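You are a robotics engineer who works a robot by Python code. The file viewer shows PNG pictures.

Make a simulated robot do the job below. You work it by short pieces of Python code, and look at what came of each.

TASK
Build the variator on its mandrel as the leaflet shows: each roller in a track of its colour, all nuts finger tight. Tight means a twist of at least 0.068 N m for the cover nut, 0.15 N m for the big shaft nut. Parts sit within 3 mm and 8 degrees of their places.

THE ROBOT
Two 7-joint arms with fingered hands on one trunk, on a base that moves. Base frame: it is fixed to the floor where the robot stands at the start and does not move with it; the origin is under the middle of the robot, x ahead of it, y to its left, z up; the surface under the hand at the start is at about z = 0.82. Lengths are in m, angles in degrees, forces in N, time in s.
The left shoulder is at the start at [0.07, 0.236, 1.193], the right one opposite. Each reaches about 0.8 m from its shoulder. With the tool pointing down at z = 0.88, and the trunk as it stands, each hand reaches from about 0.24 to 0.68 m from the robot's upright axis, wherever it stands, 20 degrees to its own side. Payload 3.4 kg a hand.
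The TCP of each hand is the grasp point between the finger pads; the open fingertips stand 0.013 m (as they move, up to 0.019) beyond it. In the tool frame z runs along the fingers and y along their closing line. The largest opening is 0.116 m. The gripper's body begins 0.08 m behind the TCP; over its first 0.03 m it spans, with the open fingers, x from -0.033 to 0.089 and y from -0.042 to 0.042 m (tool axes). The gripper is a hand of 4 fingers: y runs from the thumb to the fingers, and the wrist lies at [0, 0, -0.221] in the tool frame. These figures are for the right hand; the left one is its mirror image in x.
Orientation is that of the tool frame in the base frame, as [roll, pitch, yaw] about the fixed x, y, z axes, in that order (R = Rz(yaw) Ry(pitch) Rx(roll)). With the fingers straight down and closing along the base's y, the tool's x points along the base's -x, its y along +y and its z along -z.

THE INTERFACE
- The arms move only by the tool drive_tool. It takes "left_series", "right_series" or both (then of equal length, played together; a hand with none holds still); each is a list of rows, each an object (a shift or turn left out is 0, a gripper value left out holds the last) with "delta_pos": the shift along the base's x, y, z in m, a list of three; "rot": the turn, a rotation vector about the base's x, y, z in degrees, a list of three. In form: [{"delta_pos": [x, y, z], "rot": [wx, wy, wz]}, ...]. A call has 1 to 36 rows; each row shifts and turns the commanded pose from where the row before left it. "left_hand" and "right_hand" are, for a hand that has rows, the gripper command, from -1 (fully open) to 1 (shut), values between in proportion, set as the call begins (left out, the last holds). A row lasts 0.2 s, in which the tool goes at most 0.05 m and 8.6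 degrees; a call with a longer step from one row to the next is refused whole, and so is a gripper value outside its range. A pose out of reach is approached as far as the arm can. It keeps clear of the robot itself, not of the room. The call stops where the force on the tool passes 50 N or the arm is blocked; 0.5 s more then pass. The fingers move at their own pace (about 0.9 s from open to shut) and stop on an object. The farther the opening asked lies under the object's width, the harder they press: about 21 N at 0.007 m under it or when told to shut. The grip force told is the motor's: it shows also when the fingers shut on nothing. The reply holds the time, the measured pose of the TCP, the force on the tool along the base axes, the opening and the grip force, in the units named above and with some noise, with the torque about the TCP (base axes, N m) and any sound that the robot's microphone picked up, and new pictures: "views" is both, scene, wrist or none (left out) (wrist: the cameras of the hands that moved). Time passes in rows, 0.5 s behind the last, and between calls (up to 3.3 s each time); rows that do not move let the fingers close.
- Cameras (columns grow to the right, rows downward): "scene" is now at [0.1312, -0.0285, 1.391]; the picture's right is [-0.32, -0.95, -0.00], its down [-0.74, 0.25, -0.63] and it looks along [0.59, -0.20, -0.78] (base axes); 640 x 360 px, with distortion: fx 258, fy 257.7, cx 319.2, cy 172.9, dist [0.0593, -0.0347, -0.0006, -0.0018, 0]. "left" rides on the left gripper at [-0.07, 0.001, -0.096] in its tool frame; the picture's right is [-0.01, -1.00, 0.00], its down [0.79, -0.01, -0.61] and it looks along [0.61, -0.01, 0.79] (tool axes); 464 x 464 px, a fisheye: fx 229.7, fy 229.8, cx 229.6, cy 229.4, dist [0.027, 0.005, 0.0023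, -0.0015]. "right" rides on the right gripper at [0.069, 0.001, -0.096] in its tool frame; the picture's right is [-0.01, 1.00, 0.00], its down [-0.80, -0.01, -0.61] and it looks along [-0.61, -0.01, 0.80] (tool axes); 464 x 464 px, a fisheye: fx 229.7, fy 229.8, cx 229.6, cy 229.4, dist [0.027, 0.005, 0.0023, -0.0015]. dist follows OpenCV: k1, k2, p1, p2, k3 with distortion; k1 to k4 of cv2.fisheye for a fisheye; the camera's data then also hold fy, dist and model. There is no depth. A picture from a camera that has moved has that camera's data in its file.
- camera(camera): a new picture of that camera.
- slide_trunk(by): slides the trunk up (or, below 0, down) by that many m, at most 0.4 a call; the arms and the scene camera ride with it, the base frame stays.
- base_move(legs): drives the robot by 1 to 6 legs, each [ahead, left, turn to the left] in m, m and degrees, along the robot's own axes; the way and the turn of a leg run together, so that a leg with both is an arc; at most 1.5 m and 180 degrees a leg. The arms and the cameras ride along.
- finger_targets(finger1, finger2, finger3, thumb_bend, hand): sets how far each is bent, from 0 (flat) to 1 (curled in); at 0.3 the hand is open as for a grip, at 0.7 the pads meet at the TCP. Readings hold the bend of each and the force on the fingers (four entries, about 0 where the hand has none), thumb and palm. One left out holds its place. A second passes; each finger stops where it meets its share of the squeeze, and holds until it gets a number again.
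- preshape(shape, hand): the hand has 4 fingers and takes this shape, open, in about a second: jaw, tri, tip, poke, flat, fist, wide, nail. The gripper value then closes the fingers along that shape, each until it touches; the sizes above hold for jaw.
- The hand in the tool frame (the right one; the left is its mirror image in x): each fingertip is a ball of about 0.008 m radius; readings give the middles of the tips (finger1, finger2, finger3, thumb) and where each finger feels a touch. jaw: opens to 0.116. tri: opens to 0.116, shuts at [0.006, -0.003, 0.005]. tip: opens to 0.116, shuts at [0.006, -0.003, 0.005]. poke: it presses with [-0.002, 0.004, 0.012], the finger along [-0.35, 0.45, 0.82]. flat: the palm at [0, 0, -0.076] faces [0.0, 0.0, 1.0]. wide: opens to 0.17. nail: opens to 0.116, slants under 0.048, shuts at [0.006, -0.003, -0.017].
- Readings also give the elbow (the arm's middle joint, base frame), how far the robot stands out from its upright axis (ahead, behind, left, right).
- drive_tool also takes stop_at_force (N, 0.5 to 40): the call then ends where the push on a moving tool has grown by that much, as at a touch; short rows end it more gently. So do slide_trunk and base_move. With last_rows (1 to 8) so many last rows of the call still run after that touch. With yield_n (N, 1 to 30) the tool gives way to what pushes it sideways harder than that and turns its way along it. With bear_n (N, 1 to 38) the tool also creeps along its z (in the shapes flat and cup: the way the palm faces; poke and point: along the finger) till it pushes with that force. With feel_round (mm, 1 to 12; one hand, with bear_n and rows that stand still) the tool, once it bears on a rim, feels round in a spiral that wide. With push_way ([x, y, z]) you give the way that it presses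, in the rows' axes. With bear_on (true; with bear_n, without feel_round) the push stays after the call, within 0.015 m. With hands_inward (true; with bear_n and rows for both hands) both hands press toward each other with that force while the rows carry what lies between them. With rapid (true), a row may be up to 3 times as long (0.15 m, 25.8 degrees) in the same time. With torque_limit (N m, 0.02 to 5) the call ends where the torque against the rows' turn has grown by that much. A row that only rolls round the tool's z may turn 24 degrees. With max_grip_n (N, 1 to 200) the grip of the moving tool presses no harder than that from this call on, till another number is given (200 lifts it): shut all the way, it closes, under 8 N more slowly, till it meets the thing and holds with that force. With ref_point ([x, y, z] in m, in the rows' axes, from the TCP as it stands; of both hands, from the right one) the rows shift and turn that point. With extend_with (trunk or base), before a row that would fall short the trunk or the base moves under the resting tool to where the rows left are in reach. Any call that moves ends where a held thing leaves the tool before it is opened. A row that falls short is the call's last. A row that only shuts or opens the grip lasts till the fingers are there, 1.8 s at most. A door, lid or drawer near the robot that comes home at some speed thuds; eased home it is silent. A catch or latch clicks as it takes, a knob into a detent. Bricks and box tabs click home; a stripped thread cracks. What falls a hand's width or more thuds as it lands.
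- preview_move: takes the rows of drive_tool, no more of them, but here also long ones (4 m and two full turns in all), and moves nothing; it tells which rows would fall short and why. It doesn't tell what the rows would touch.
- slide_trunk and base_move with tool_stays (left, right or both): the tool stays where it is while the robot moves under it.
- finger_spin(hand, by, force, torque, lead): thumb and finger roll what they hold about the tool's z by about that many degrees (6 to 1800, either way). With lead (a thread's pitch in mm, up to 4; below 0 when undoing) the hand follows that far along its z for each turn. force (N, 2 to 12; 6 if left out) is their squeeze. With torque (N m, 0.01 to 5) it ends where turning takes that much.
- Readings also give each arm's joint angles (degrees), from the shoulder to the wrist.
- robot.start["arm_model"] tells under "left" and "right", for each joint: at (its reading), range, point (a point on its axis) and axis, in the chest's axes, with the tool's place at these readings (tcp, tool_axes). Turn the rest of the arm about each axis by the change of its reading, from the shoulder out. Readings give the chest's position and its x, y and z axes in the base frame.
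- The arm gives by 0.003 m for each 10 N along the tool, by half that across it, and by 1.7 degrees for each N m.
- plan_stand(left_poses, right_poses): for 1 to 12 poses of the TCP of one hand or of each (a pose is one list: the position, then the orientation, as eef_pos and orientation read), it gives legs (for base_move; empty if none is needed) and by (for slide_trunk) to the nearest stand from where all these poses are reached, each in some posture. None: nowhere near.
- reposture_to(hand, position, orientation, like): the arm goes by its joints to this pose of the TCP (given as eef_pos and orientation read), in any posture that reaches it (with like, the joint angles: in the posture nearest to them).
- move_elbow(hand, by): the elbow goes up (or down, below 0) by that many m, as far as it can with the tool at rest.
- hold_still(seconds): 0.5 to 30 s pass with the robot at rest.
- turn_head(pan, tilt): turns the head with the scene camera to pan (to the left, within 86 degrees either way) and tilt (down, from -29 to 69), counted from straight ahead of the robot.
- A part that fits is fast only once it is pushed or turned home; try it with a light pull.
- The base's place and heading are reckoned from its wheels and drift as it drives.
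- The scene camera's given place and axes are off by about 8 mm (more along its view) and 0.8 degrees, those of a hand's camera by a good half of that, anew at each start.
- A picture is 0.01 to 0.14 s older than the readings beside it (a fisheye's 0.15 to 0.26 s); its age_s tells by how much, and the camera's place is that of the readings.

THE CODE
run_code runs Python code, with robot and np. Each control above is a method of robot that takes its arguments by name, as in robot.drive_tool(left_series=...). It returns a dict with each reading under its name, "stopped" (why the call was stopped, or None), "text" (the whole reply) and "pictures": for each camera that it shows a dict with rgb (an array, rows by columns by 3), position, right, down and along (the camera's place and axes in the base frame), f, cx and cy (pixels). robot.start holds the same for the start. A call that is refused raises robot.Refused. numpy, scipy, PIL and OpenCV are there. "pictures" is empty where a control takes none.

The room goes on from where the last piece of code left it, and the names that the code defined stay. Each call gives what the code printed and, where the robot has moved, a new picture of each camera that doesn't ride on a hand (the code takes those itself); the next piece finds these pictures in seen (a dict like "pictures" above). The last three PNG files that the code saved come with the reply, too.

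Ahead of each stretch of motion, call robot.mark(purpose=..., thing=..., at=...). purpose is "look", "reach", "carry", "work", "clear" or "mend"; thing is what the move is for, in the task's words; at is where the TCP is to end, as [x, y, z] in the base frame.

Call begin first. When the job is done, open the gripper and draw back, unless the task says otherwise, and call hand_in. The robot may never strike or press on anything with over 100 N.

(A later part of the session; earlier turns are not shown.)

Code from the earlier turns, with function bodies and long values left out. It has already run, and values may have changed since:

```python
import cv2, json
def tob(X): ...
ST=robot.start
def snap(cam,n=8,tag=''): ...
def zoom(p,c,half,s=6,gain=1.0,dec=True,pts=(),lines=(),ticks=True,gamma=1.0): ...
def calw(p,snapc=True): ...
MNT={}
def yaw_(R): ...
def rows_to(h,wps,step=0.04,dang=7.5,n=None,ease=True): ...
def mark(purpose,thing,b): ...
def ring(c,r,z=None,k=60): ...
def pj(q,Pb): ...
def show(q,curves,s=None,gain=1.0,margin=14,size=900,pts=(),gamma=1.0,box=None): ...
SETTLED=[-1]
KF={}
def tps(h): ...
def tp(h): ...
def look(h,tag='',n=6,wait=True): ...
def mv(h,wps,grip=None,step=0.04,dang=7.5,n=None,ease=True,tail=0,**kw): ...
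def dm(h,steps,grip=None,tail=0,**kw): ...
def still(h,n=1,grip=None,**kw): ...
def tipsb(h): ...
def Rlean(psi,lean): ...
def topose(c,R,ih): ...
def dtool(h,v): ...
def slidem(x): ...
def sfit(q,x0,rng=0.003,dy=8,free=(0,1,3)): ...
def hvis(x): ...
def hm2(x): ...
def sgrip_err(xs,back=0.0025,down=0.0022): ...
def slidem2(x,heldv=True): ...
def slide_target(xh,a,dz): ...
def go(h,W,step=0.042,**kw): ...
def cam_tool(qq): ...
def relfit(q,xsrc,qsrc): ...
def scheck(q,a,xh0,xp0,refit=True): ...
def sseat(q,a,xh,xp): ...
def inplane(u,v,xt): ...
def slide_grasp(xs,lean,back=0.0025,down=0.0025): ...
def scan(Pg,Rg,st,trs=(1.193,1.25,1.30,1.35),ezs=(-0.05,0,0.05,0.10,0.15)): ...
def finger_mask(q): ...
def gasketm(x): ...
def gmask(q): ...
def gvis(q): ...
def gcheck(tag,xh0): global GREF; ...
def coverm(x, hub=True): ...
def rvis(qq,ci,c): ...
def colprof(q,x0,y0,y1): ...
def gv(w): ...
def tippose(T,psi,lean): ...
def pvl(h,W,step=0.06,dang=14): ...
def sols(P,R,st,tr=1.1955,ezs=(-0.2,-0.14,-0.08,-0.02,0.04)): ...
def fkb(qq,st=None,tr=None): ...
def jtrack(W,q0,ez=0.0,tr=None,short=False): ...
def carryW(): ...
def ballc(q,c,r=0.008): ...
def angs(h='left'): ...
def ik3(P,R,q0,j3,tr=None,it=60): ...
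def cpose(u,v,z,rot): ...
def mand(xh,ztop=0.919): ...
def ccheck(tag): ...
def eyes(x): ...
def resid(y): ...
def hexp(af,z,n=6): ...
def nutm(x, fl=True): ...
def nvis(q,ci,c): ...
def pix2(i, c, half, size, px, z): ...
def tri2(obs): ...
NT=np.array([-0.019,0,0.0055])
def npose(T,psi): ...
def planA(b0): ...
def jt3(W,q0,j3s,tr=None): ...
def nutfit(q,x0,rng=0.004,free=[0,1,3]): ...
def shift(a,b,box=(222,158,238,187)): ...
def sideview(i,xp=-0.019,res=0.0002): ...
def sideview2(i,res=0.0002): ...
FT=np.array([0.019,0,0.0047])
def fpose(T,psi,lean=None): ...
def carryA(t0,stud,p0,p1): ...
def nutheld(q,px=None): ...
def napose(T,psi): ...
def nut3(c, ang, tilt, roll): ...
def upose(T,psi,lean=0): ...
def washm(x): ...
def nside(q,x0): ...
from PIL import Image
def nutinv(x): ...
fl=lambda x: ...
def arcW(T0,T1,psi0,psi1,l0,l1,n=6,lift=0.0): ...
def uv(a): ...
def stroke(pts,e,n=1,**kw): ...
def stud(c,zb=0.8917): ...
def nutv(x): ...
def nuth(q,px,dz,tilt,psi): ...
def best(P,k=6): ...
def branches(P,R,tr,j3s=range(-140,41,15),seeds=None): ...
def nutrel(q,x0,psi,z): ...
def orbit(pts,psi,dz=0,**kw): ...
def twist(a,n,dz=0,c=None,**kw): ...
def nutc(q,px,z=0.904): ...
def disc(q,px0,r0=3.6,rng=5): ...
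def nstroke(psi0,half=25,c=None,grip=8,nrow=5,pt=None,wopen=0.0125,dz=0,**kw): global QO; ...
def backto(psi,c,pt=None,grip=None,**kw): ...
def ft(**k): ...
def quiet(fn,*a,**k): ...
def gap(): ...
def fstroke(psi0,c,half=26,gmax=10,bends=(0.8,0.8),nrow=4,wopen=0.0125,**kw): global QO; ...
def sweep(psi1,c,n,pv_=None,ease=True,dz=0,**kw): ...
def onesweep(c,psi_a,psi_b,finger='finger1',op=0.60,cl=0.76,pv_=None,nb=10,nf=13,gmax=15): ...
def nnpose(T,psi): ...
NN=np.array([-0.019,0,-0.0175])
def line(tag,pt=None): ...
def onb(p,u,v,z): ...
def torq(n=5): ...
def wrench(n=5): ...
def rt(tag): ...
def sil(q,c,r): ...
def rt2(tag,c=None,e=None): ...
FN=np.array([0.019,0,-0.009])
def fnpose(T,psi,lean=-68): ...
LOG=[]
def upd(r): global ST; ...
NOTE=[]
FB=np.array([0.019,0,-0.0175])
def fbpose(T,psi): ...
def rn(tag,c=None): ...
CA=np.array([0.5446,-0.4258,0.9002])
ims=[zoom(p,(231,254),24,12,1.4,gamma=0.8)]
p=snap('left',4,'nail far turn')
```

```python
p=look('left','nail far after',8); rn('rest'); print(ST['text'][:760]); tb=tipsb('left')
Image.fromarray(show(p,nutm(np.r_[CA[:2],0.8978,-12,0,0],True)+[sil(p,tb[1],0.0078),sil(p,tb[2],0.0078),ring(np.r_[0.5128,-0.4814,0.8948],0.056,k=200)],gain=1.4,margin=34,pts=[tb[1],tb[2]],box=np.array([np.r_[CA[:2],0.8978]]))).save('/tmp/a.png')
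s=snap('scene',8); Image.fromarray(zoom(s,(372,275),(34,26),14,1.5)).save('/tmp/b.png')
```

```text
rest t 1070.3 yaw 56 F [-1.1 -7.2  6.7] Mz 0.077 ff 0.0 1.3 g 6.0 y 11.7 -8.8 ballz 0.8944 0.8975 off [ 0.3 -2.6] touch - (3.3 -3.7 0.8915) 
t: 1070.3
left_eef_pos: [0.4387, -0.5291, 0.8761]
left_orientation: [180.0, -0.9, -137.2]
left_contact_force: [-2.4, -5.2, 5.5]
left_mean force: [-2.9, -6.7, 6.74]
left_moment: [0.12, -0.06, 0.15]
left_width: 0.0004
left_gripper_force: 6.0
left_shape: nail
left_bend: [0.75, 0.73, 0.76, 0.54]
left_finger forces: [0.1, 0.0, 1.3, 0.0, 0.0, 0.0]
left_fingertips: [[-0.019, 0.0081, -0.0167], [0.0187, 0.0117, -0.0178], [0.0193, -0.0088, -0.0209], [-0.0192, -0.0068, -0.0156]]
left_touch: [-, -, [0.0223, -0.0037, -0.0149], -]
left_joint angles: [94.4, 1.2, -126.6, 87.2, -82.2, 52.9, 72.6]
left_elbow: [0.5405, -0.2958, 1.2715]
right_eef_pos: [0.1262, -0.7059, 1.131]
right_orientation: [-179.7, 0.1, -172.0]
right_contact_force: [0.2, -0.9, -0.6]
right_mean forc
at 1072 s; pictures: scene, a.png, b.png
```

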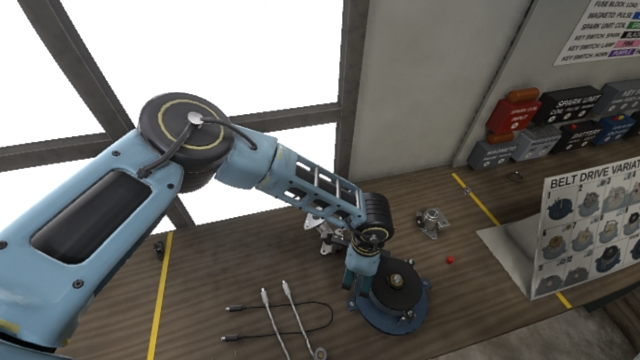

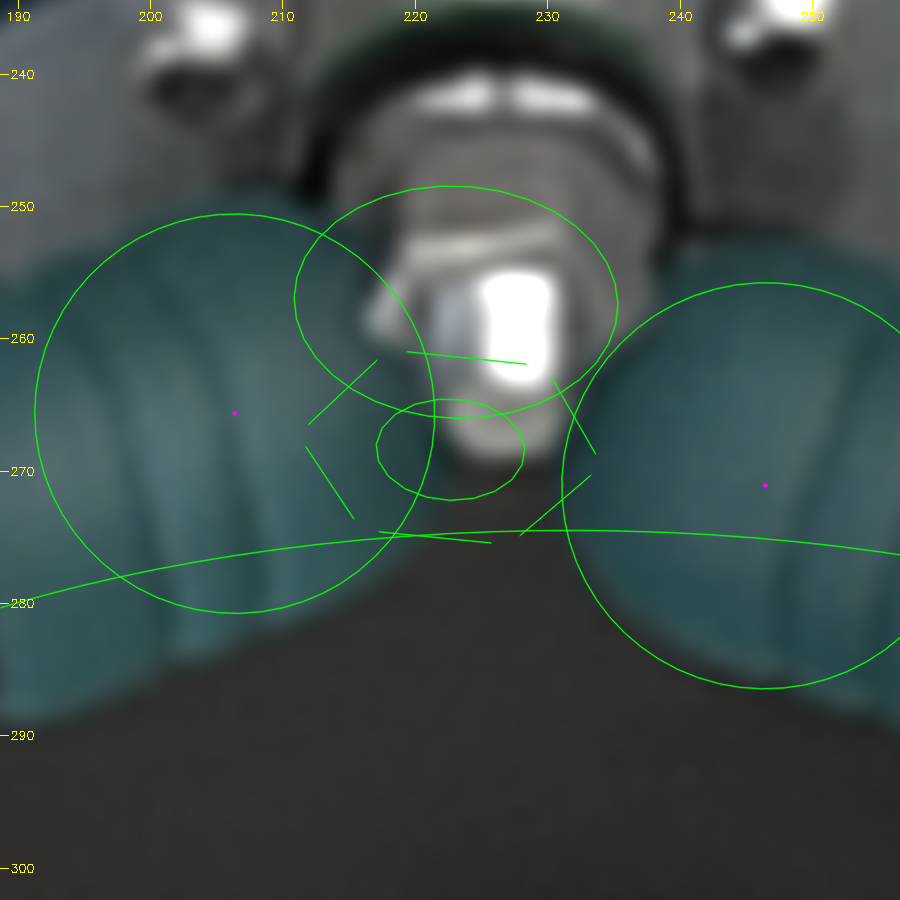

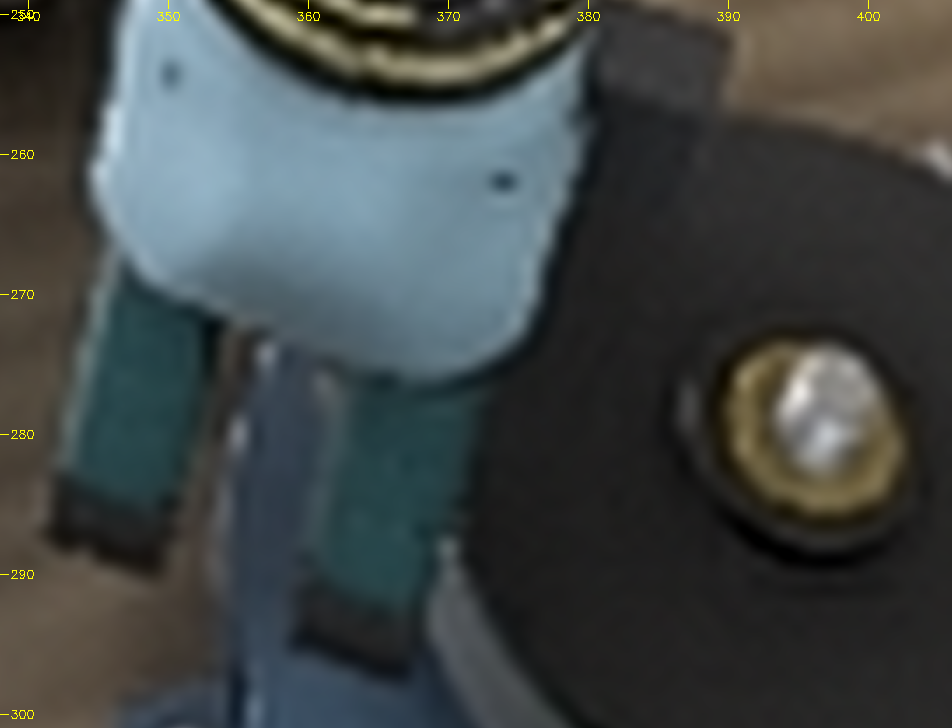

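```python
for k in range(3):
    upd(robot.hold_still(seconds=0.5)); SETTLED[0]=ST['t']; rn('hold'); q=snap('left',3,'chk'); qc=calw(q)
    P,R=tps('left'); m,M=MNT['left']
    print('   raw',ST['left_eef_pos'],ST['left_orientation'],'cam',np.round(q['position'],4),'kin cam',np.round(P+R.apply(m),4),'nut px',np.round(pj(qc,np.r_[0.5456,-0.4258,0.9023])[0],1),ST['left_fingertips'][1:3])
    if k==0: ims=[]
    ims.append(zoom(q,(228,258),24,10,1.4,gamma=0.8))
Image.fromarray(np.hstack(ims)).save('/tmp/a.png')
```

```text
hold t 1073.1 yaw 56 F [-1.8 -7.3  7.5] Mz 0.319 ff 0.1 0.0 g 5.8 y 12.8 -7.8 ballz 0.8944 0.8979 off [-1.4 -2.5] touch - - 
   raw [0.4384, -0.5289, 0.8763] [179.8, -0.7, -137.3] cam [ 0.488  -0.4811  0.9708] kin cam [ 0.4891 -0.4806  0.9714] nut px [227.9 270.7] [[0.0187, 0.0128, -0.0178], [0.0195, -0.0078, -0.0214]]
hold t 1073.8 yaw 56 F [-1.6 -6.7  7.4] Mz 0.303 ff 0.0 0.1 g 5.5 y 12.8 -7.8 ballz 0.8943 0.8978 off [-1.3 -2.6] touch - - 
   raw [0.4384, -0.529, 0.8762] [179.8, -0.8, -137.3] cam [ 0.488  -0.4812  0.9708] kin cam [ 0.4892 -0.4807  0.9713] nut px [227.9 270.6] [[0.0187, 0.0128, -0.0178], [0.0195, -0.0078, -0.0214]]
hold t 1074.3 yaw 56 F [-1.6 -7.5  7.5] Mz 0.265 ff 0.1 0.1 g 6.1 y 12.8 -7.8 ballz 0.8944 0.8979 off [-1.4 -2.6] touch - - 
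   raw [0.4384, -0.529, 0.8763] [179.8, -0.8, -137.3] cam [ 0.488  -0.4812  0.9709] kin cam [ 0.4892 -0.4807  0.9714] nut px [227.9 270.5] [[0.0187, 0.0128, -0.0178], [0.0195, -0.0078, -0.0214]]
at 1074 s; pictures: scene, a.png
```

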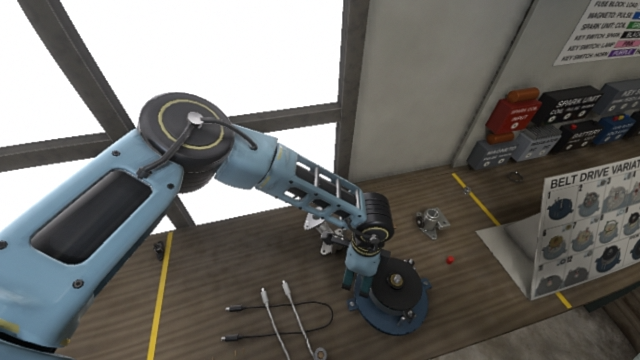

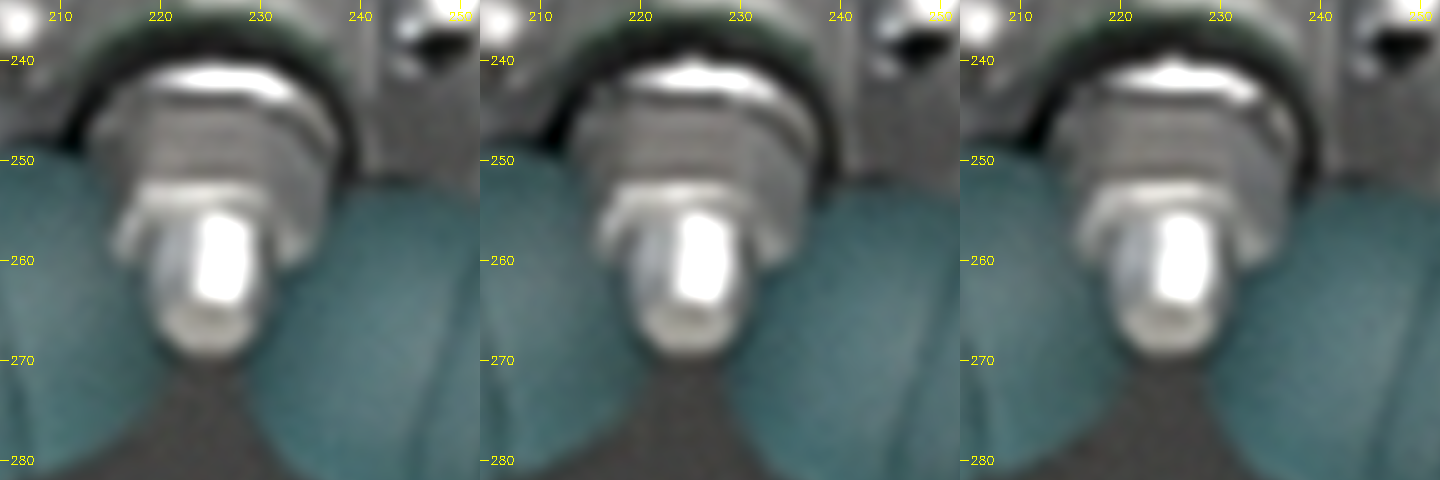

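```python
mark('clear','cover nut',tp('left')[0]+[0,0,0.02])
quiet(dm,'left',[([0,0,0.008],0,1),([0,0,0.013],0,2)],gv(0.014),max_grip_n=6); 
p=look('left','A after wedge',10); rn('up'); x=nutfit(p,np.r_[CA[:2],0.8978,-12,0,0],0.004); tb=tipsb('left')
Image.fromarray(show(p,nutm(x,False),gain=1.4,margin=22,pts=[tb[1],tb[2]])).save('/tmp/a.png'); print(NOTE)
for s in LOG[-8:]: print(s['t'],s['left_eef_pos'],s['left_orientation'],s['left_contact_force'],s['left_moment'])
```

```text
up t 1076.0 yaw 55 F [-0.   0.2 -0. ] Mz -0.027 ff 0.0 0.1 g 0.1 y 15.3 -14.4 ballz 0.9138 0.9128 off [ 0.3 -1.1] touch - - 
fit [0.5442, -0.4273, 0.8978, 2.5746, 0.0, 0.0] n 54 med px 0.46 sd [0.18, 0.18, 7.96]
[]
1067.6 [0.4338, -0.5213, 0.8761] [-179.9, -0.6, -112.8] [3.9, 4.0, 12.5] [-0.3, 0.15, 0.07]
1069.3 [0.4384, -0.5295, 0.873] [179.9, 0.3, -137.5] [-3.6, -8.9, 2.0] [-0.31, -0.6, 0.1]
1070.3 [0.4387, -0.5291, 0.8761] [180.0, -0.9, -137.2] [-2.4, -5.2, 5.5] [0.12, -0.06, 0.15]
1073.1 [0.4384, -0.5289, 0.8763] [179.8, -0.7, -137.3] [-3.0, -5.1, 6.1] [-0.13, 0.25, 0.38]
1073.8 [0.4384, -0.529, 0.8762] [179.8, -0.8, -137.3] [-3.6, -5.8, 8.5] [-0.15, 0.21, 0.36]
1074.3 [0.4384, -0.529, 0.8763] [179.8, -0.8, -137.3] [-2.9, -6.3, 9.2] [-0.13, 0.24, 0.33]
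1075.5 [0.44, -0.5252, 0.8943] [179.7, -0.1, -137.9] [0.2, 0.7, 0.2] [-0.01, 0.01, 0.05]
1076.0 [0.4382, -0.5261, 0.895] [179.7, -0.1, -137.9] [0.0, -0.1, 0.7] [0.0, -0.02, -0.03]
at 1076 s; pictures: scene, a.png
```

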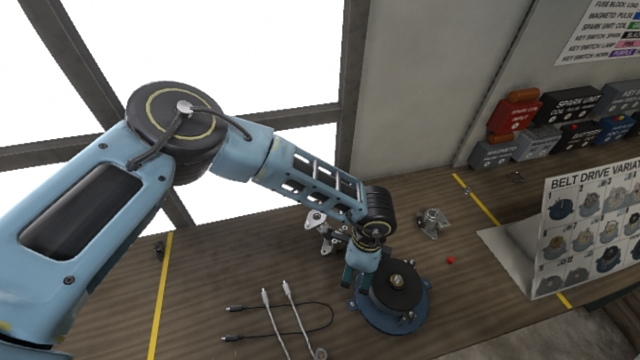

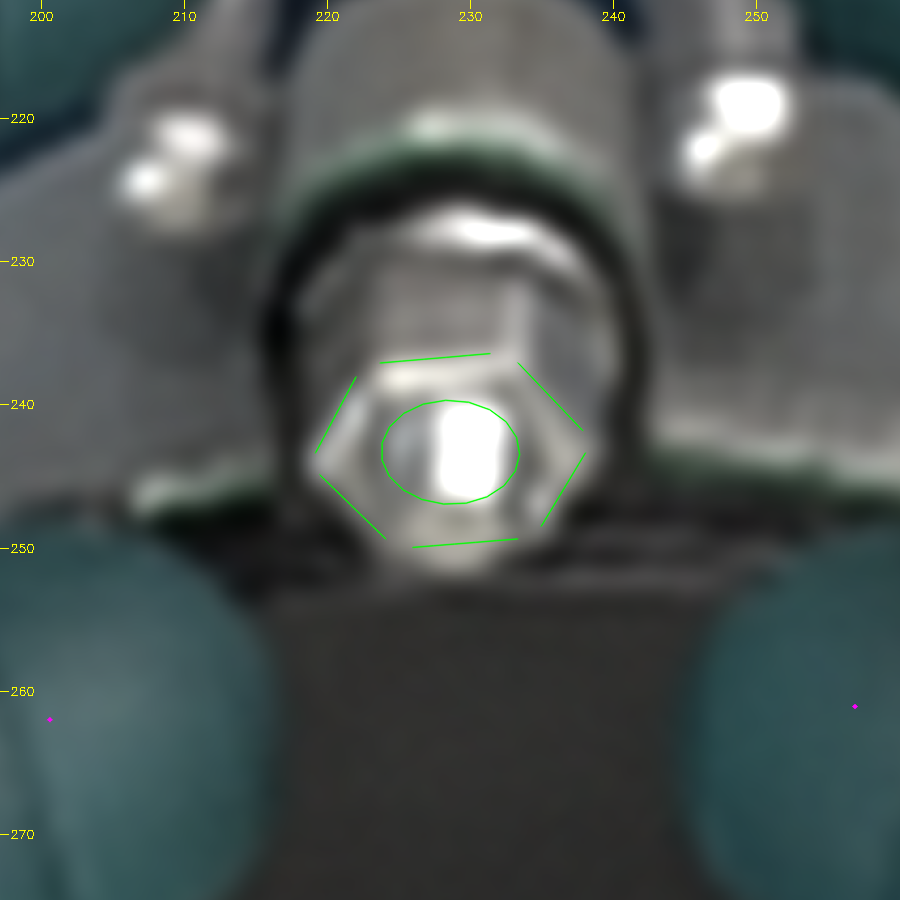

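```python
C3=np.array([0.5445,-0.5385,0.896]); mark('look','cover stud',fbpose(C3+[0,0,0.018],-60)[0])
b,R=tp('left'); W=[fbpose(np.r_[0.558,-0.445,0.925],25),fbpose(np.r_[0.565,-0.50,0.925],-25),fbpose(C3+[0,0,0.018],-60)]
rows=rows_to('left',W,0.03,13); r=robot.preview_move(left_series=rows); print(len(rows),r['text'][:40])
if 'every row is in reach' in r['text']:
    quiet(mv,'left',W,step=0.03,dang=13,rapid=True,grip=gv(0.007)); p=look('left','over bare stud',10); rn('over',C3); tb=tipsb('left')
    Image.fromarray(show(p,stud(np.r_[C3[:2],0.9023],0.8897),gain=1.4,margin=28,pts=[tb[1],tb[2]])).save('/tmp/a.png'); print(NOTE,ST['left_joint angles'])
```

```text
10 left hand would fall short: row 9, 10 (r
at 1076 s; pictures: scene
```

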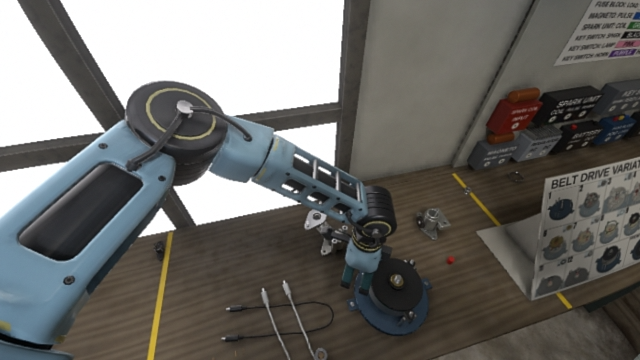

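```python
import inspect
SETTLED[0]=ST['t']
p=look('left',n=10); s=look('scene',n=10)
from PIL import Image
Image.fromarray(cv2.resize(p['rgb'],(928,928),interpolation=cv2.INTER_CUBIC)).save('a.png')
c=pj(p,np.r_[CA[:2],0.9])[0]; print(c)
Image.fromarray(zoom(p,c,60,8,gain=1.3,gamma=0.7)).save('b.png')
c=pj(s,np.r_[CA[:2],0.92])[0]; print(c)
Image.fromarray(zoom(s,c,60,8,gain=1.2,gamma=0.8)).save('c.png')
```

```text
[228.7793 246.2176]
[368.1126 269.1444]
at 1076 s; pictures: a.png, b.png, c.png
```

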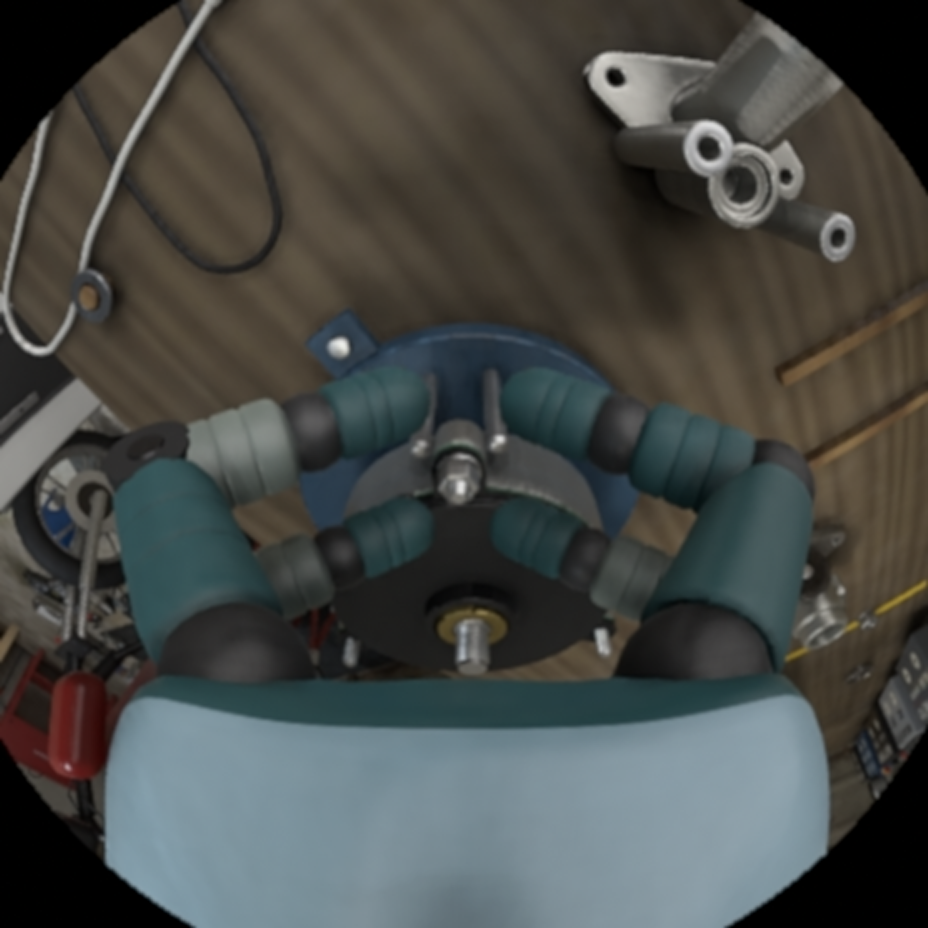

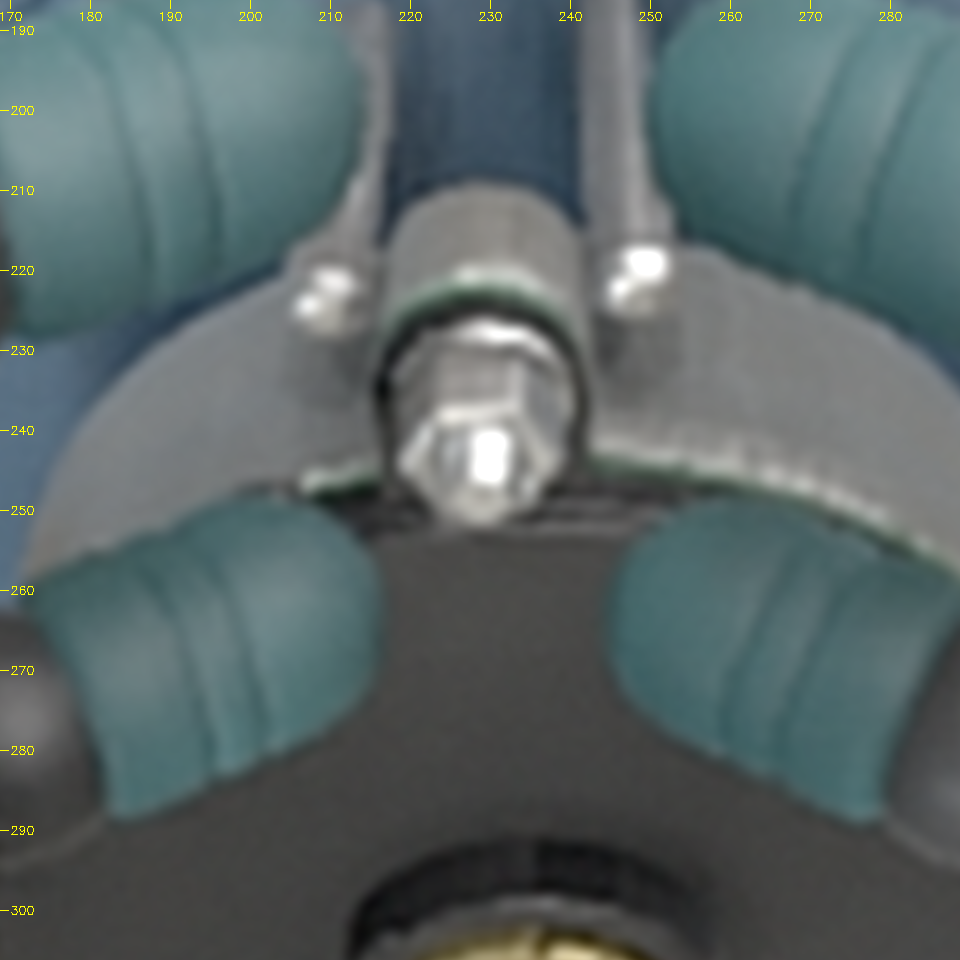

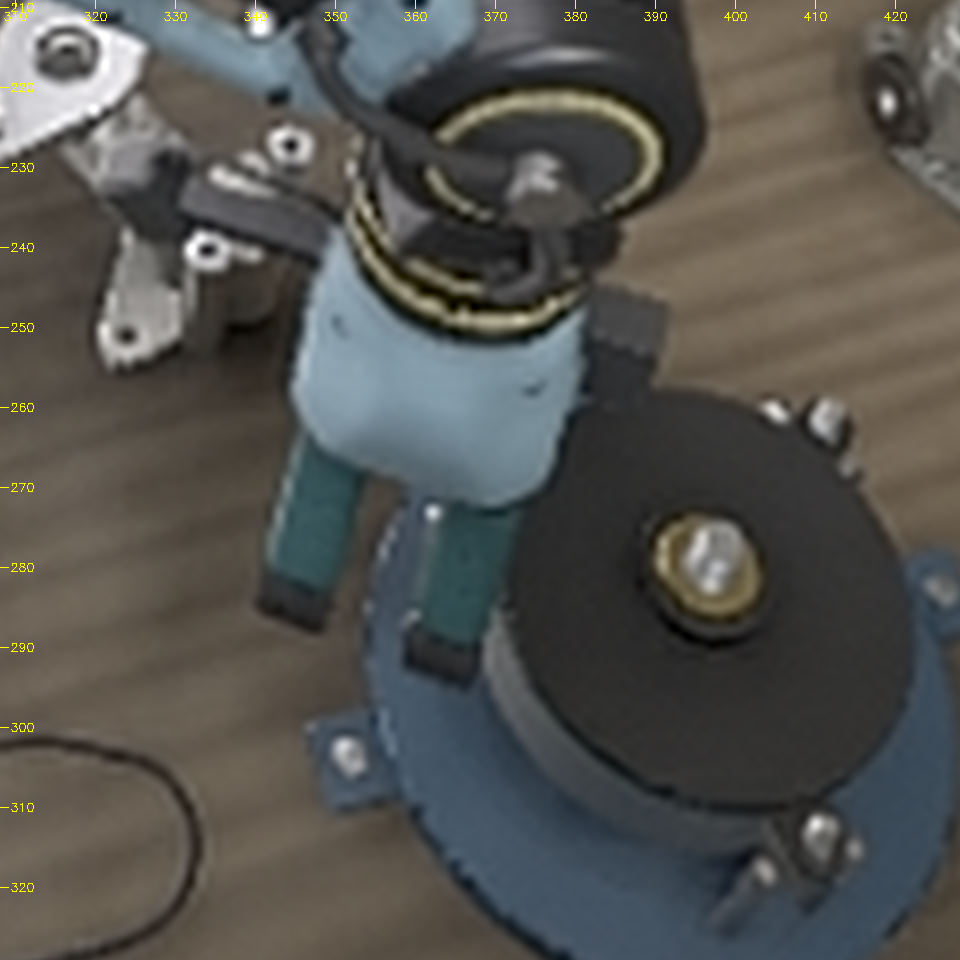

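```python
print(CA,FB,FT,NT,NN,FN)
b,R=tp('left'); print(b,yaw_(R),tipsb('left'))
```

```text
[ 0.5446 -0.4258  0.9002] [ 0.019   0.     -0.0175] [0.019  0.     0.0047] [-0.019   0.      0.0055] [-0.019   0.     -0.0175] [ 0.019  0.    -0.009]
[ 0.5562 -0.4113  0.896 ] 54.99890194719017 [[ 0.5543 -0.3875  0.9131]
 [ 0.5326 -0.4185  0.9138]
 [ 0.5572 -0.4352  0.9128]
 [ 0.5789 -0.4044  0.9133]]
at 1076 s; pictures: none, as the robot has not moved
```

```python
CN=np.array([0.5458,-0.4255,0.896])
def rx(tag,c=None,e=60,ks=(1,2)):
    c=CN if c is None else c; r_,t_=uv(e),uv(e+90)
    F=tob(ST['left_mean force'] if 'left_mean force' in ST else ST['left_contact_force']); M=tob(ST['left_moment']); b,R=tp('left'); tb=tipsb('left')-np.r_[c[:2],0]
    Mz=M[2]-np.cross(np.r_[c[:2]-b[:2],0],F)[2]; ff=ST['left_finger forces']; ff4=[ff[0],ff[1],ff[2],ff[4]]; T=np.array(ST['left_fingertips']); tc=ST.get('left_touch') or [None]*4
    s=' '.join('f%d(%.1f %.1f %.4f)%s'%(k+1,tb[k]@r_*1e3,tb[k]@t_*1e3,tb[k][2],'' if tc[k] is None else '@[%.1f %.1f %.1f]'%tuple((np.array(tc[k])-T[k])*1e3)) for k in ks)
    print(tag,'t%.1f yaw %.0f'%(ST['t'],yaw_(R)),'F(%.1f %.1f %.1f) Mz %.3f'%(F@r_,F@t_,F[2],Mz),'ff',ff4,'g',ST['left_gripper_force'],s,ST['stopped'] or ''); return F
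cw=lambda w:1-2*w/0.116
KF.clear()
mark('look','cover nut',[0.5572,-0.4099,0.872])
quiet(dm,'left',[(np.r_[uv(60)[:2]*0.0017,-0.008],0,2)],grip=cw(0.019),tail=2,max_grip_n=3); KF.clear(); rx('hover')
r=quiet(dm,'left',[([0,0,-0.018],0,12)],stop_at_force=2); KF.clear(); rx('down')
quiet(still,'left',3); KF.clear(); rx('still')
```

```text
hover t1076.9 yaw 55 F(-0.2 -0.1 -0.2) Mz -0.042 ff [0.0, 0.0, 0.0, 0.0] g 0.0 f2(2.2 16.5 0.9017) f3(-1.1 -18.0 0.9015) 
down t1079.9 yaw 55 F(-0.4 -0.7 0.5) Mz -0.014 ff [0.0, 0.5, 0.0, 0.1] g 0.2 f2(2.1 17.3 0.8887)@[0.4 -1.9 8.7] f3(-1.2 -17.8 0.8893) stopped in row 12 (left hand): the force on the tool changed by as much as was asked; the commanded pose now lies on the row's line, as far along as the tool got
still t1080.7 yaw 55 F(0.1 -0.0 0.3) Mz -0.051 ff [0.1, 0.0, 0.0, 0.1] g 0.0 f2(3.8 18.9 0.8895) f3(0.2 -16.8 0.8893)
at 1081 s; pictures: scene
```

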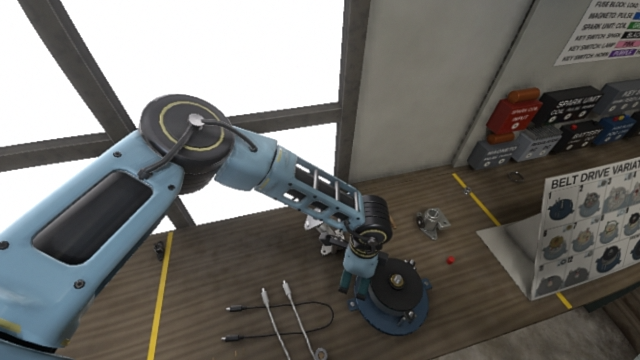

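```python
quiet(dm,'left',[([0,0,0.002],0,1)],tail=2); KF.clear(); rx('up')
for w in (0.016,0.0128):
    quiet(still,'left',4,grip=cw(w),max_grip_n=3); KF.clear(); rx('w %.4f'%w)
quiet(still,'left',4,grip=1.0,max_grip_n=3); KF.clear(); rx('shut 3')
quiet(still,'left',3); KF.clear(); rx('shut 3')
```

```text
up t1081.3 yaw 55 F(0.3 -0.4 0.4) Mz 0.022 ff [0.0, 0.1, 0.0, 0.0] g 0.0 f2(3.8 18.3 0.8914) f3(0.1 -17.4 0.8912) 
w 0.0160 t1082.3 yaw 55 F(0.1 0.1 0.1) Mz 0.022 ff [0.0, 0.1, 0.0, 0.0] g 0.0 f2(2.8 16.4 0.8912) f3(0.3 -15.1 0.8897) 
w 0.0128 t1083.3 yaw 55 F(1.0 0.1 0.9) Mz -0.016 ff [0.1, 0.0, 0.1, 0.1] g 0.2 f2(3.6 14.9 0.8914) f3(0.3 -14.2 0.8899) 
shut 3 t1084.7 yaw 55 F(7.6 0.4 6.0) Mz 0.048 ff [0.0, 3.0, 2.7, 0.0] g 3.6 f2(6.4 11.0 0.8919)@[3.0 -2.3 8.2] f3(4.1 -11.1 0.8921)@[3.8 4.0 7.9] 
shut 3 t1085.4 yaw 55 F(8.9 0.9 7.2) Mz 0.052 ff [0.1, 0.0, 0.1, 0.0] g 2.9 f2(6.3 10.9 0.8918) f3(4.1 -11.2 0.8920)
at 1085 s; pictures: scene
```

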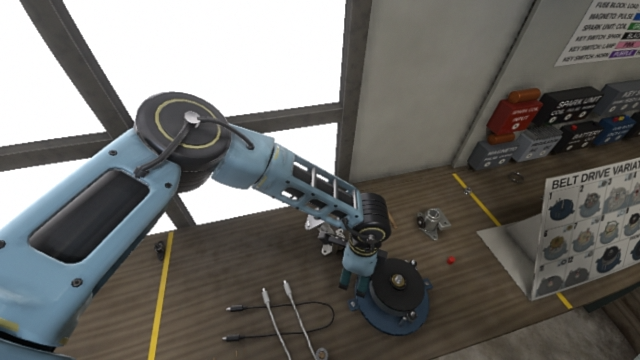

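```python
Fm,Mm=quiet(wrench,10)
print(Fm,Mm)
T=np.array(ST['left_fingertips']); print(T)
m=(T[1]+T[2])/2
Mb=Mm-np.cross(m,Fm); print('M about ball mid',Mb,'offset of line',np.cross(Fm,Mb)/(Fm@Fm)*1e3)
KF.clear(); rx('now',ks=(0,1,2,3))
p=look('left',n=8,wait=False)
c=pj(p,np.r_[CN[:2],0.895])[0]; print(c)
tb=tipsb('left')
Image.fromarray(zoom(p,c,45,10,gain=1.3,gamma=0.7,pts=[pj(p,t)[0] for t in tb]+[pj(p,np.r_[CN[:2],0.9023])[0]])).save('b.png')
```

```text
[-9.1453  1.3506 -7.187 ] [ 0.0122  0.2589 -0.0666]
[[-0.0182  0.0074 -0.017 ]
 [ 0.019   0.0107 -0.0169]
 [ 0.0194 -0.0115 -0.0172]
 [-0.0187 -0.0063 -0.0176]]
M about ball mid [-0.0137 -0.035  -0.0888] offset of line [-2.7113 -5.2077  2.4714]
now t1094.1 yaw 55 F(9.2 0.7 7.4) Mz 0.048 ff [0.0, 0.0, 0.0, 0.0] g 3.1 f1(43.1 4.6 0.8918) f2(6.3 11.0 0.8920) f3(4.1 -11.1 0.8922) f4(42.5 -9.1 0.8923) 
[232.1174 274.1228]
at 1095 s; pictures: scene, b.png
```

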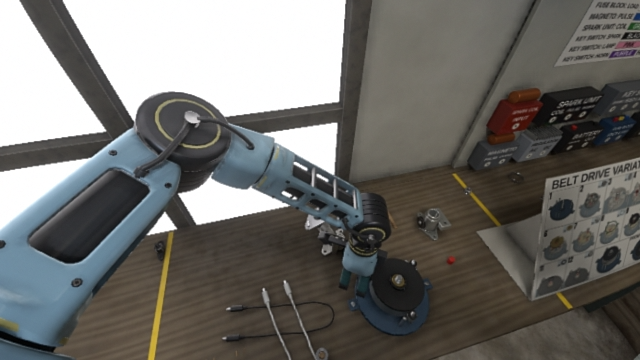

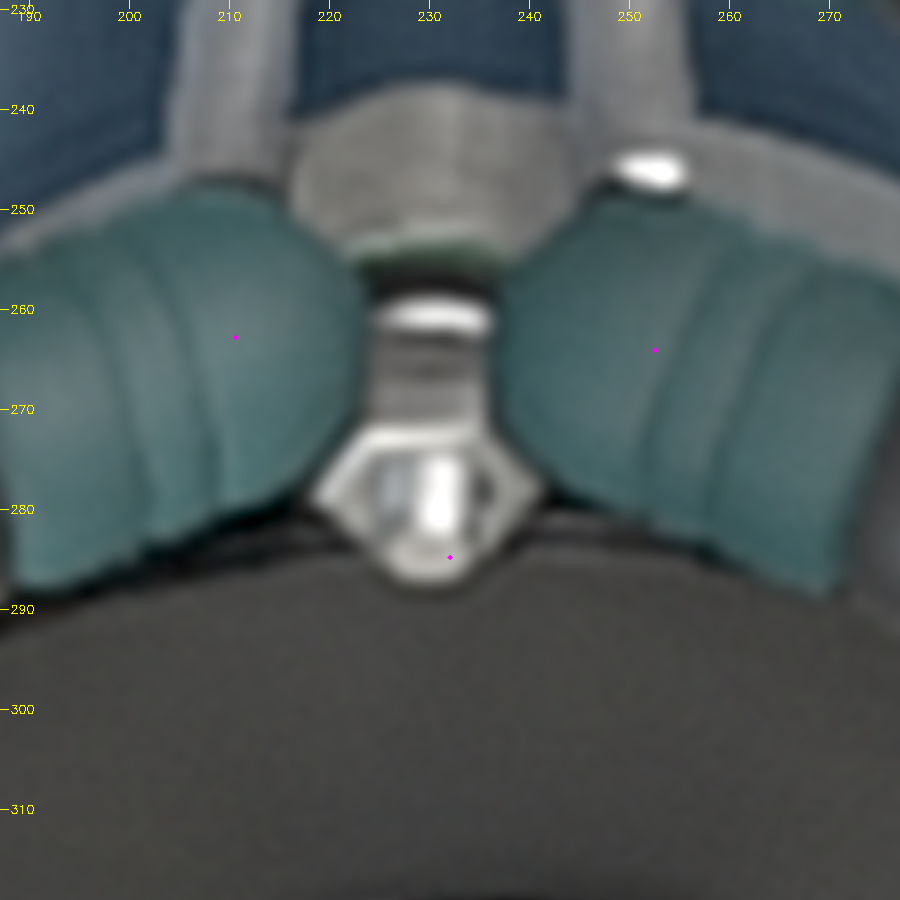

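```python
mark('look','shaft',[0.524,-0.465,0.922])
quiet(still,'left',2,grip=cw(0.019)); 
quiet(dm,'left',[([0,0,0.03],0,1),([-0.01,-0.02,0.035],0,1)],tail=1); KF.clear(); rx('up')
upd(robot.preshape(shape='tip',hand='left')); KF.clear()
SHC=np.array([0.513,-0.4804,0.9207])
P,R=fpose([SHC[0],SHC[1],0.93],55,0); print(P,R.as_euler('xyz',degrees=True)); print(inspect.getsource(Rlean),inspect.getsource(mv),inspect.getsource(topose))
```

```text
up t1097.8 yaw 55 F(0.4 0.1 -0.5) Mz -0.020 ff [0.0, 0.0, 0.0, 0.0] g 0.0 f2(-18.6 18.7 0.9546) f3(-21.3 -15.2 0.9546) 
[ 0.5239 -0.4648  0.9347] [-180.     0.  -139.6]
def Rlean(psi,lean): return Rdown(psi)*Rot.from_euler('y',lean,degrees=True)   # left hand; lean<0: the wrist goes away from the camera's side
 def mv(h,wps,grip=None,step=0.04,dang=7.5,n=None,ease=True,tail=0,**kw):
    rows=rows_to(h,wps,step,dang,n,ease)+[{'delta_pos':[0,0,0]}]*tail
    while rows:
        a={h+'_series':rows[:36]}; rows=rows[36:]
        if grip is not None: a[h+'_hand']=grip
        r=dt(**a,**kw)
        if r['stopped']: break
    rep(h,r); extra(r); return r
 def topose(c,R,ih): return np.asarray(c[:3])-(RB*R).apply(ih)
at 1099 s; pictures: scene
```

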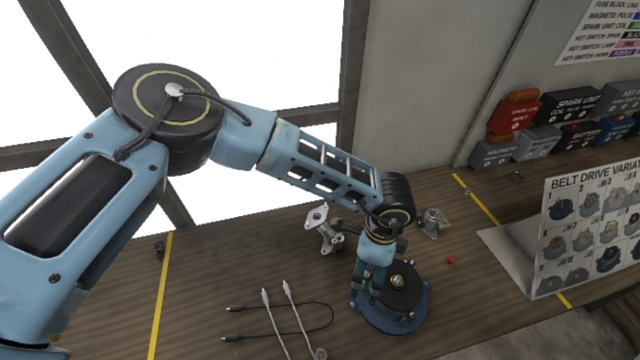

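```python
quiet(go,'left',[fpose([SHC[0],SHC[1],0.931],55,0)],grip=cw(0.018),tail=2,max_grip_n=4); KF.clear(); rx('over',SHC,55)
quiet(go,'left',[fpose([SHC[0],SHC[1],0.9165],55,0)],step=0.006,tail=2); KF.clear(); rx('round',SHC,55)
quiet(still,'left',6,grip=1.0,max_grip_n=4); KF.clear(); rx('pinch',SHC,55)
for k in range(10):
    quiet(dm,'left',[([0,0,0.001],0,1)],tail=2); KF.clear(); F=rx('z+%d'%(k+1),SHC,55)
    if ST['left_width']<0.001: break
```

```text
over t1100.4 yaw 55 F(-0.4 -0.3 -0.3) Mz -0.057 ff [0.0, 0.0, 0.1, 0.0] g 3.7 f2(1.4 17.7 0.9332) f3(1.2 -21.2 0.9345) 
round t1101.7 yaw 55 F(0.0 -0.5 -0.1) Mz 0.002 ff [0.0, 0.0, 0.0, 0.0] g 0.1 f2(-2.4 18.4 0.9163) f3(-2.8 -15.8 0.9168) 
pinch t1103.7 yaw 55 F(-0.2 0.0 0.2) Mz -0.009 ff [0.0, 4.7, 4.5, 0.0] g 3.8 f2(-3.2 11.6 0.9162)@[-1.6 -6.4 0.2] f3(-3.5 -11.5 0.9162)@[-0.8 5.2 -0.2] 
z+1 t1104.5 yaw 55 F(-0.5 1.4 -1.4) Mz -0.015 ff [0.1, 4.9, 3.2, 0.0] g 4.0 f2(-1.9 11.2 0.9168)@[-1.6 -5.8 1.0] f3(-2.3 -11.9 0.9168)@[-1.0 6.0 -0.5]
at 1105 s; pictures: scene
```

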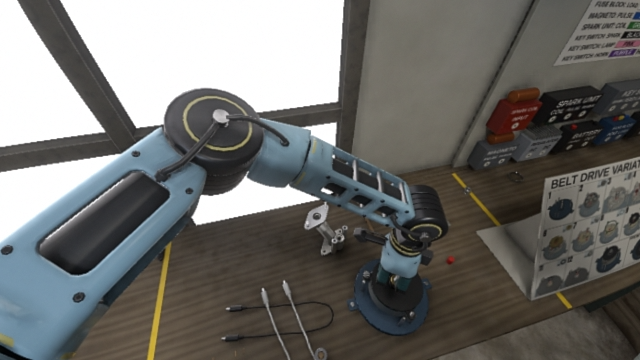

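```python
quiet(dm,'left',[(np.r_[uv(55)[:2]*0.002,-0.001],0,1)],grip=cw(0.014),tail=3,max_grip_n=12); KF.clear(); rx('open',SHC,55)
for k in range(9):
    quiet(dm,'left',[(np.r_[uv(145)[:2]*0.0008,0],0,1)],tail=3); KF.clear(); F=rx('t+%d'%(k+1),SHC,55)
    if np.linalg.norm(F)>12: break
```

```text
open t1105.4 yaw 55 F(-0.5 0.4 -0.7) Mz 0.016 ff [0.1, 0.0, 0.0, 0.0] g 0.0 f2(1.0 13.1 0.9190) f3(0.9 -16.1 0.9175) 
t+1 t1106.3 yaw 55 F(-0.2 0.0 0.3) Mz 0.001 ff [0.0, 0.0, 0.1, 0.0] g 0.1 f2(-0.3 17.1 0.9165) f3(-0.1 -12.9 0.9173) 
t+2 t1107.2 yaw 55 F(0.0 -0.2 0.5) Mz -0.004 ff [0.0, 0.0, 0.1, 0.1] g 0.0 f2(-0.2 17.1 0.9165) f3(-0.0 -12.9 0.9173) 
t+3 t1108.2 yaw 55 F(0.1 -0.2 -0.1) Mz -0.004 ff [0.1, 0.0, 0.6, 0.1] g 0.0 f2(1.1 18.0 0.9158) f3(1.8 -13.9 0.9162)@[1.3 7.2 -0.7] 
t+4 t1109.1 yaw 55 F(0.4 -1.1 0.4) Mz -0.024 ff [0.0, 0.1, 1.1, 0.0] g 0.1 f2(1.1 17.7 0.9156) f3(1.8 -12.9 0.9163)@[1.4 7.4 0.4] 
t+5 t1110.0 yaw 55 F(0.6 -1.1 -0.6) Mz 0.006 ff [0.0, 0.0, 1.7, 0.0] g 0.1 f2(0.3 19.3 0.9164) f3(1.1 -12.1 0.9171)@[1.7 7.3 -0.6] 
t+6 t1111.0 yaw 55 F(0.1 -2.2 -0.4) Mz -0.002 ff [0.0, 0.0, 2.5, 0.1] g 0.1 f2(0.2 19.0 0.9158) f3(1.0 -12.4 0.9166)@[1.4 6.2 0.4] 
t+7 t1112.1 yaw 55 F(-0.1 -3.0 -0.8) Mz 0.012 ff [0.0, 0.0, 3.3, 0.0] g 0.0 f2(0.6 19.2 0.9160) f3(1.4 -12.2 0.9167)@[1.6 6.2 -0.4] 
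t+8 t1113.2 yaw 55 F(0.1 -5.1 0.1) Mz -0.040 ff [0.0, 0.1, 4.7, 0.1] g 0.0 f2(-0.0 20.3 0.9161) f3(0.9 -11.1 0.9169)@[1.8 5.5 0.3] 
t+9 t1114.1 yaw 55 F(0.7 -6.2 1.7) Mz 0.001 ff [0.1, 0.0, 6.3, 0.0] g 0.1 f2(0.7 21.0 0.9164) f3(1.6 -10.4 0.9172)@[1.1 4.6 0.3]
at 1114 s; pictures: scene
```

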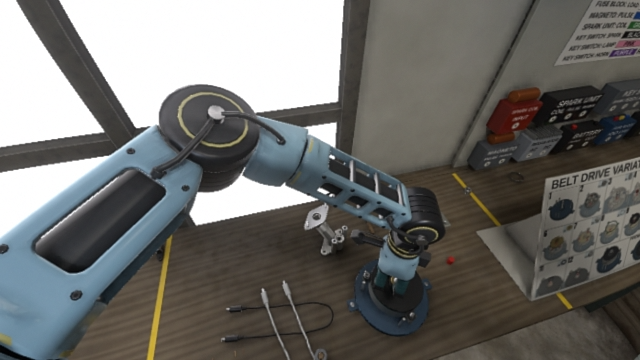

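```python
for k in range(12):
    quiet(dm,'left',[([0,0,0.001],0,1)],tail=3); KF.clear(); F=rx('z+%d'%(k+1),SHC,55,ks=(2,))
    if np.linalg.norm(F)<0.8: break
```

```text
z+1 t1115.1 yaw 55 F(0.4 -6.8 -2.0) Mz 0.056 ff [0.0, 0.0, 6.9, 0.1] g 0.1 f3(1.0 -11.1 0.9177)@[1.4 4.5 -0.2] 
z+2 t1116.2 yaw 55 F(1.2 -7.3 -2.6) Mz 0.044 ff [0.0, 0.0, 7.7, 0.0] g 0.1 f3(1.0 -11.7 0.9179)@[1.7 5.3 -0.7] 
z+3 t1117.4 yaw 55 F(1.3 -7.2 -1.9) Mz 0.016 ff [0.0, 0.0, 7.0, 0.0] g 0.1 f3(1.1 -10.2 0.9201)@[0.0 5.0 1.7] 
z+4 t1118.3 yaw 55 F(2.7 -6.7 -0.3) Mz 0.010 ff [0.0, 0.0, 6.8, 0.0] g 0.2 f3(1.3 -10.1 0.9217)@[0.2 4.5 2.6] 
z+5 t1119.2 yaw 55 F(2.2 -5.9 1.6) Mz 0.024 ff [0.0, 0.1, 6.4, 0.0] g 0.1 f3(0.9 -10.0 0.9225)@[0.8 3.3 1.6] 
z+6 t1120.1 yaw 55 F(2.2 -5.9 1.4) Mz 0.005 ff [0.0, 0.0, 5.4, 0.0] g 0.0 f3(0.2 -9.5 0.9227)@[0.6 4.0 2.9] 
z+7 t1121.6 yaw 55 F(0.5 -2.7 3.3) Mz -0.045 ff [0.0, 0.0, 5.6, 0.0] g 0.1 f3(0.7 -6.1 0.9275)@[0.0 0.6 7.6] 
z+8 t1122.6 yaw 55 F(0.1 0.2 3.4) Mz 0.044 ff [0.1, 0.1, 3.9, 0.0] g 0.3 f3(2.5 -7.2 0.9263)@[0.9 2.5 6.6] 
z+9 t1123.4 yaw 55 F(-0.2 -0.2 0.4) Mz 0.017 ff [0.1, 0.1, 0.3, 0.0] g 0.1 f3(0.7 -9.7 0.9256)
at 1123 s; pictures: scene
```

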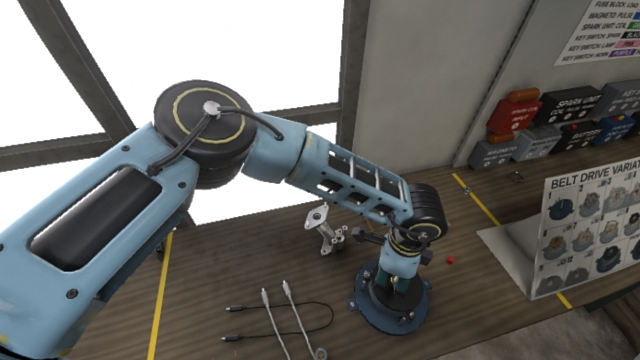

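```python
mark('look','cover nut',[0.5567,-0.41,0.903])
quiet(dm,'left',[([0,0,0.008],0,1)],grip=cw(0.026))
P0=CN[:2]+uv(145)[:2]*0.0055
quiet(go,'left',[fpose([P0[0],P0[1],0.915],55,0)],step=0.03,tail=2); KF.clear(); rx('over',CN,55)
quiet(go,'left',[fpose([P0[0],P0[1],0.8990],55,0)],step=0.005,tail=3); KF.clear(); rx('beside',CN,55)
for k in range(8):
    quiet(dm,'left',[(np.r_[uv(145)[:2]*0.001,0],0,1)],tail=3); KF.clear(); F=rx('t+%d'%(k+1),CN,55,ks=(2,))
    if np.linalg.norm(F)>3: break
```

```text
over t1125.4 yaw 55 F(0.5 -0.3 0.2) Mz 0.002 ff [0.0, 0.0, 0.0, 0.0] g 0.0 f2(0.8 26.2 0.9149) f3(0.8 -15.2 0.9159) 
beside t1127.1 yaw 55 F(-0.0 -0.1 -0.1) Mz 0.019 ff [0.1, 0.0, 0.0, 0.0] g 0.0 f2(1.6 26.3 0.8983) f3(1.6 -15.1 0.8994) 
t+1 t1128.0 yaw 55 F(0.3 0.1 -0.1) Mz -0.040 ff [0.1, 0.0, 0.0, 0.1] g 0.0 f3(0.4 -14.4 0.8981) 
t+2 t1128.9 yaw 55 F(0.3 -0.0 0.3) Mz -0.022 ff [0.0, 0.1, 0.0, 0.0] g 0.2 f3(0.4 -14.4 0.8981) 
t+3 t1129.8 yaw 55 F(0.1 -0.4 0.1) Mz 0.022 ff [0.0, 0.0, 0.0, 0.0] g 0.0 f3(0.8 -13.1 0.8987) 
t+4 t1130.7 yaw 55 F(0.1 -0.1 -0.0) Mz -0.002 ff [0.1, 0.0, 0.0, 0.1] g 0.0 f3(-0.4 -11.6 0.8982) 
t+5 t1131.6 yaw 55 F(0.1 0.0 -0.1) Mz -0.010 ff [0.0, 0.1, 0.0, 0.0] g 0.0 f3(-0.4 -11.7 0.8982) 
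t+6 t1132.5 yaw 55 F(-0.0 0.1 -0.5) Mz 0.002 ff [0.0, 0.1, 0.0, 0.0] g 0.1 f3(-0.6 -11.8 0.8980) 
t+7 t1133.4 yaw 55 F(0.3 -0.3 0.1) Mz 0.031 ff [0.0, 0.0, 0.1, 0.0] g 0.1 f3(-0.8 -10.4 0.8974) 
t+8 t1134.6 yaw 55 F(1.2 -1.0 0.3) Mz 0.036 ff [0.1, 0.0, 0.0, 0.0] g 0.0 f3(-1.3 -10.4 0.8981)
at 1135 s; pictures: scene
```

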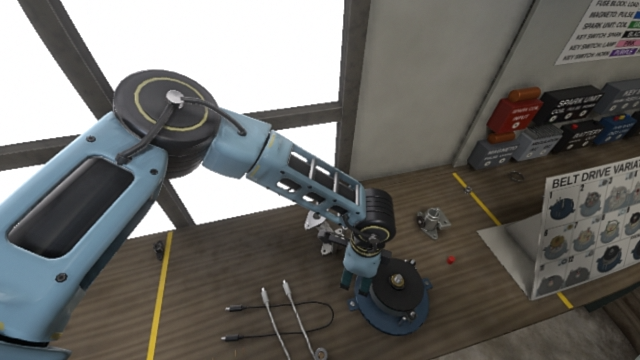

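```python
def pic(c=None,half=45,z=0.895,wait=True,name='b.png',n=8,gain=1.3):
    c=CN if c is None else c
    p=look('left',n=n,wait=wait); q=pj(p,np.r_[c[:2],z])[0]; tb=tipsb('left')
    Image.fromarray(zoom(p,q,half,450/half,gain=gain,gamma=0.7,pts=[pj(p,t)[0] for t in tb]+[pj(p,np.r_[c[:2],0.9023])[0],pj(p,np.r_[c[:2],0.8977])[0]])).save(name); return p
p=pic(); rx('now',CN,55)
```

```text
now t1135.5 yaw 55 F(1.9 -1.1 0.5) Mz 0.016 ff [0.0, 0.0, 0.0, 0.0] g 0.0 f2(0.5 32.8 0.8977) f3(-1.3 -10.4 0.8981)
at 1136 s; pictures: scene, b.png
```

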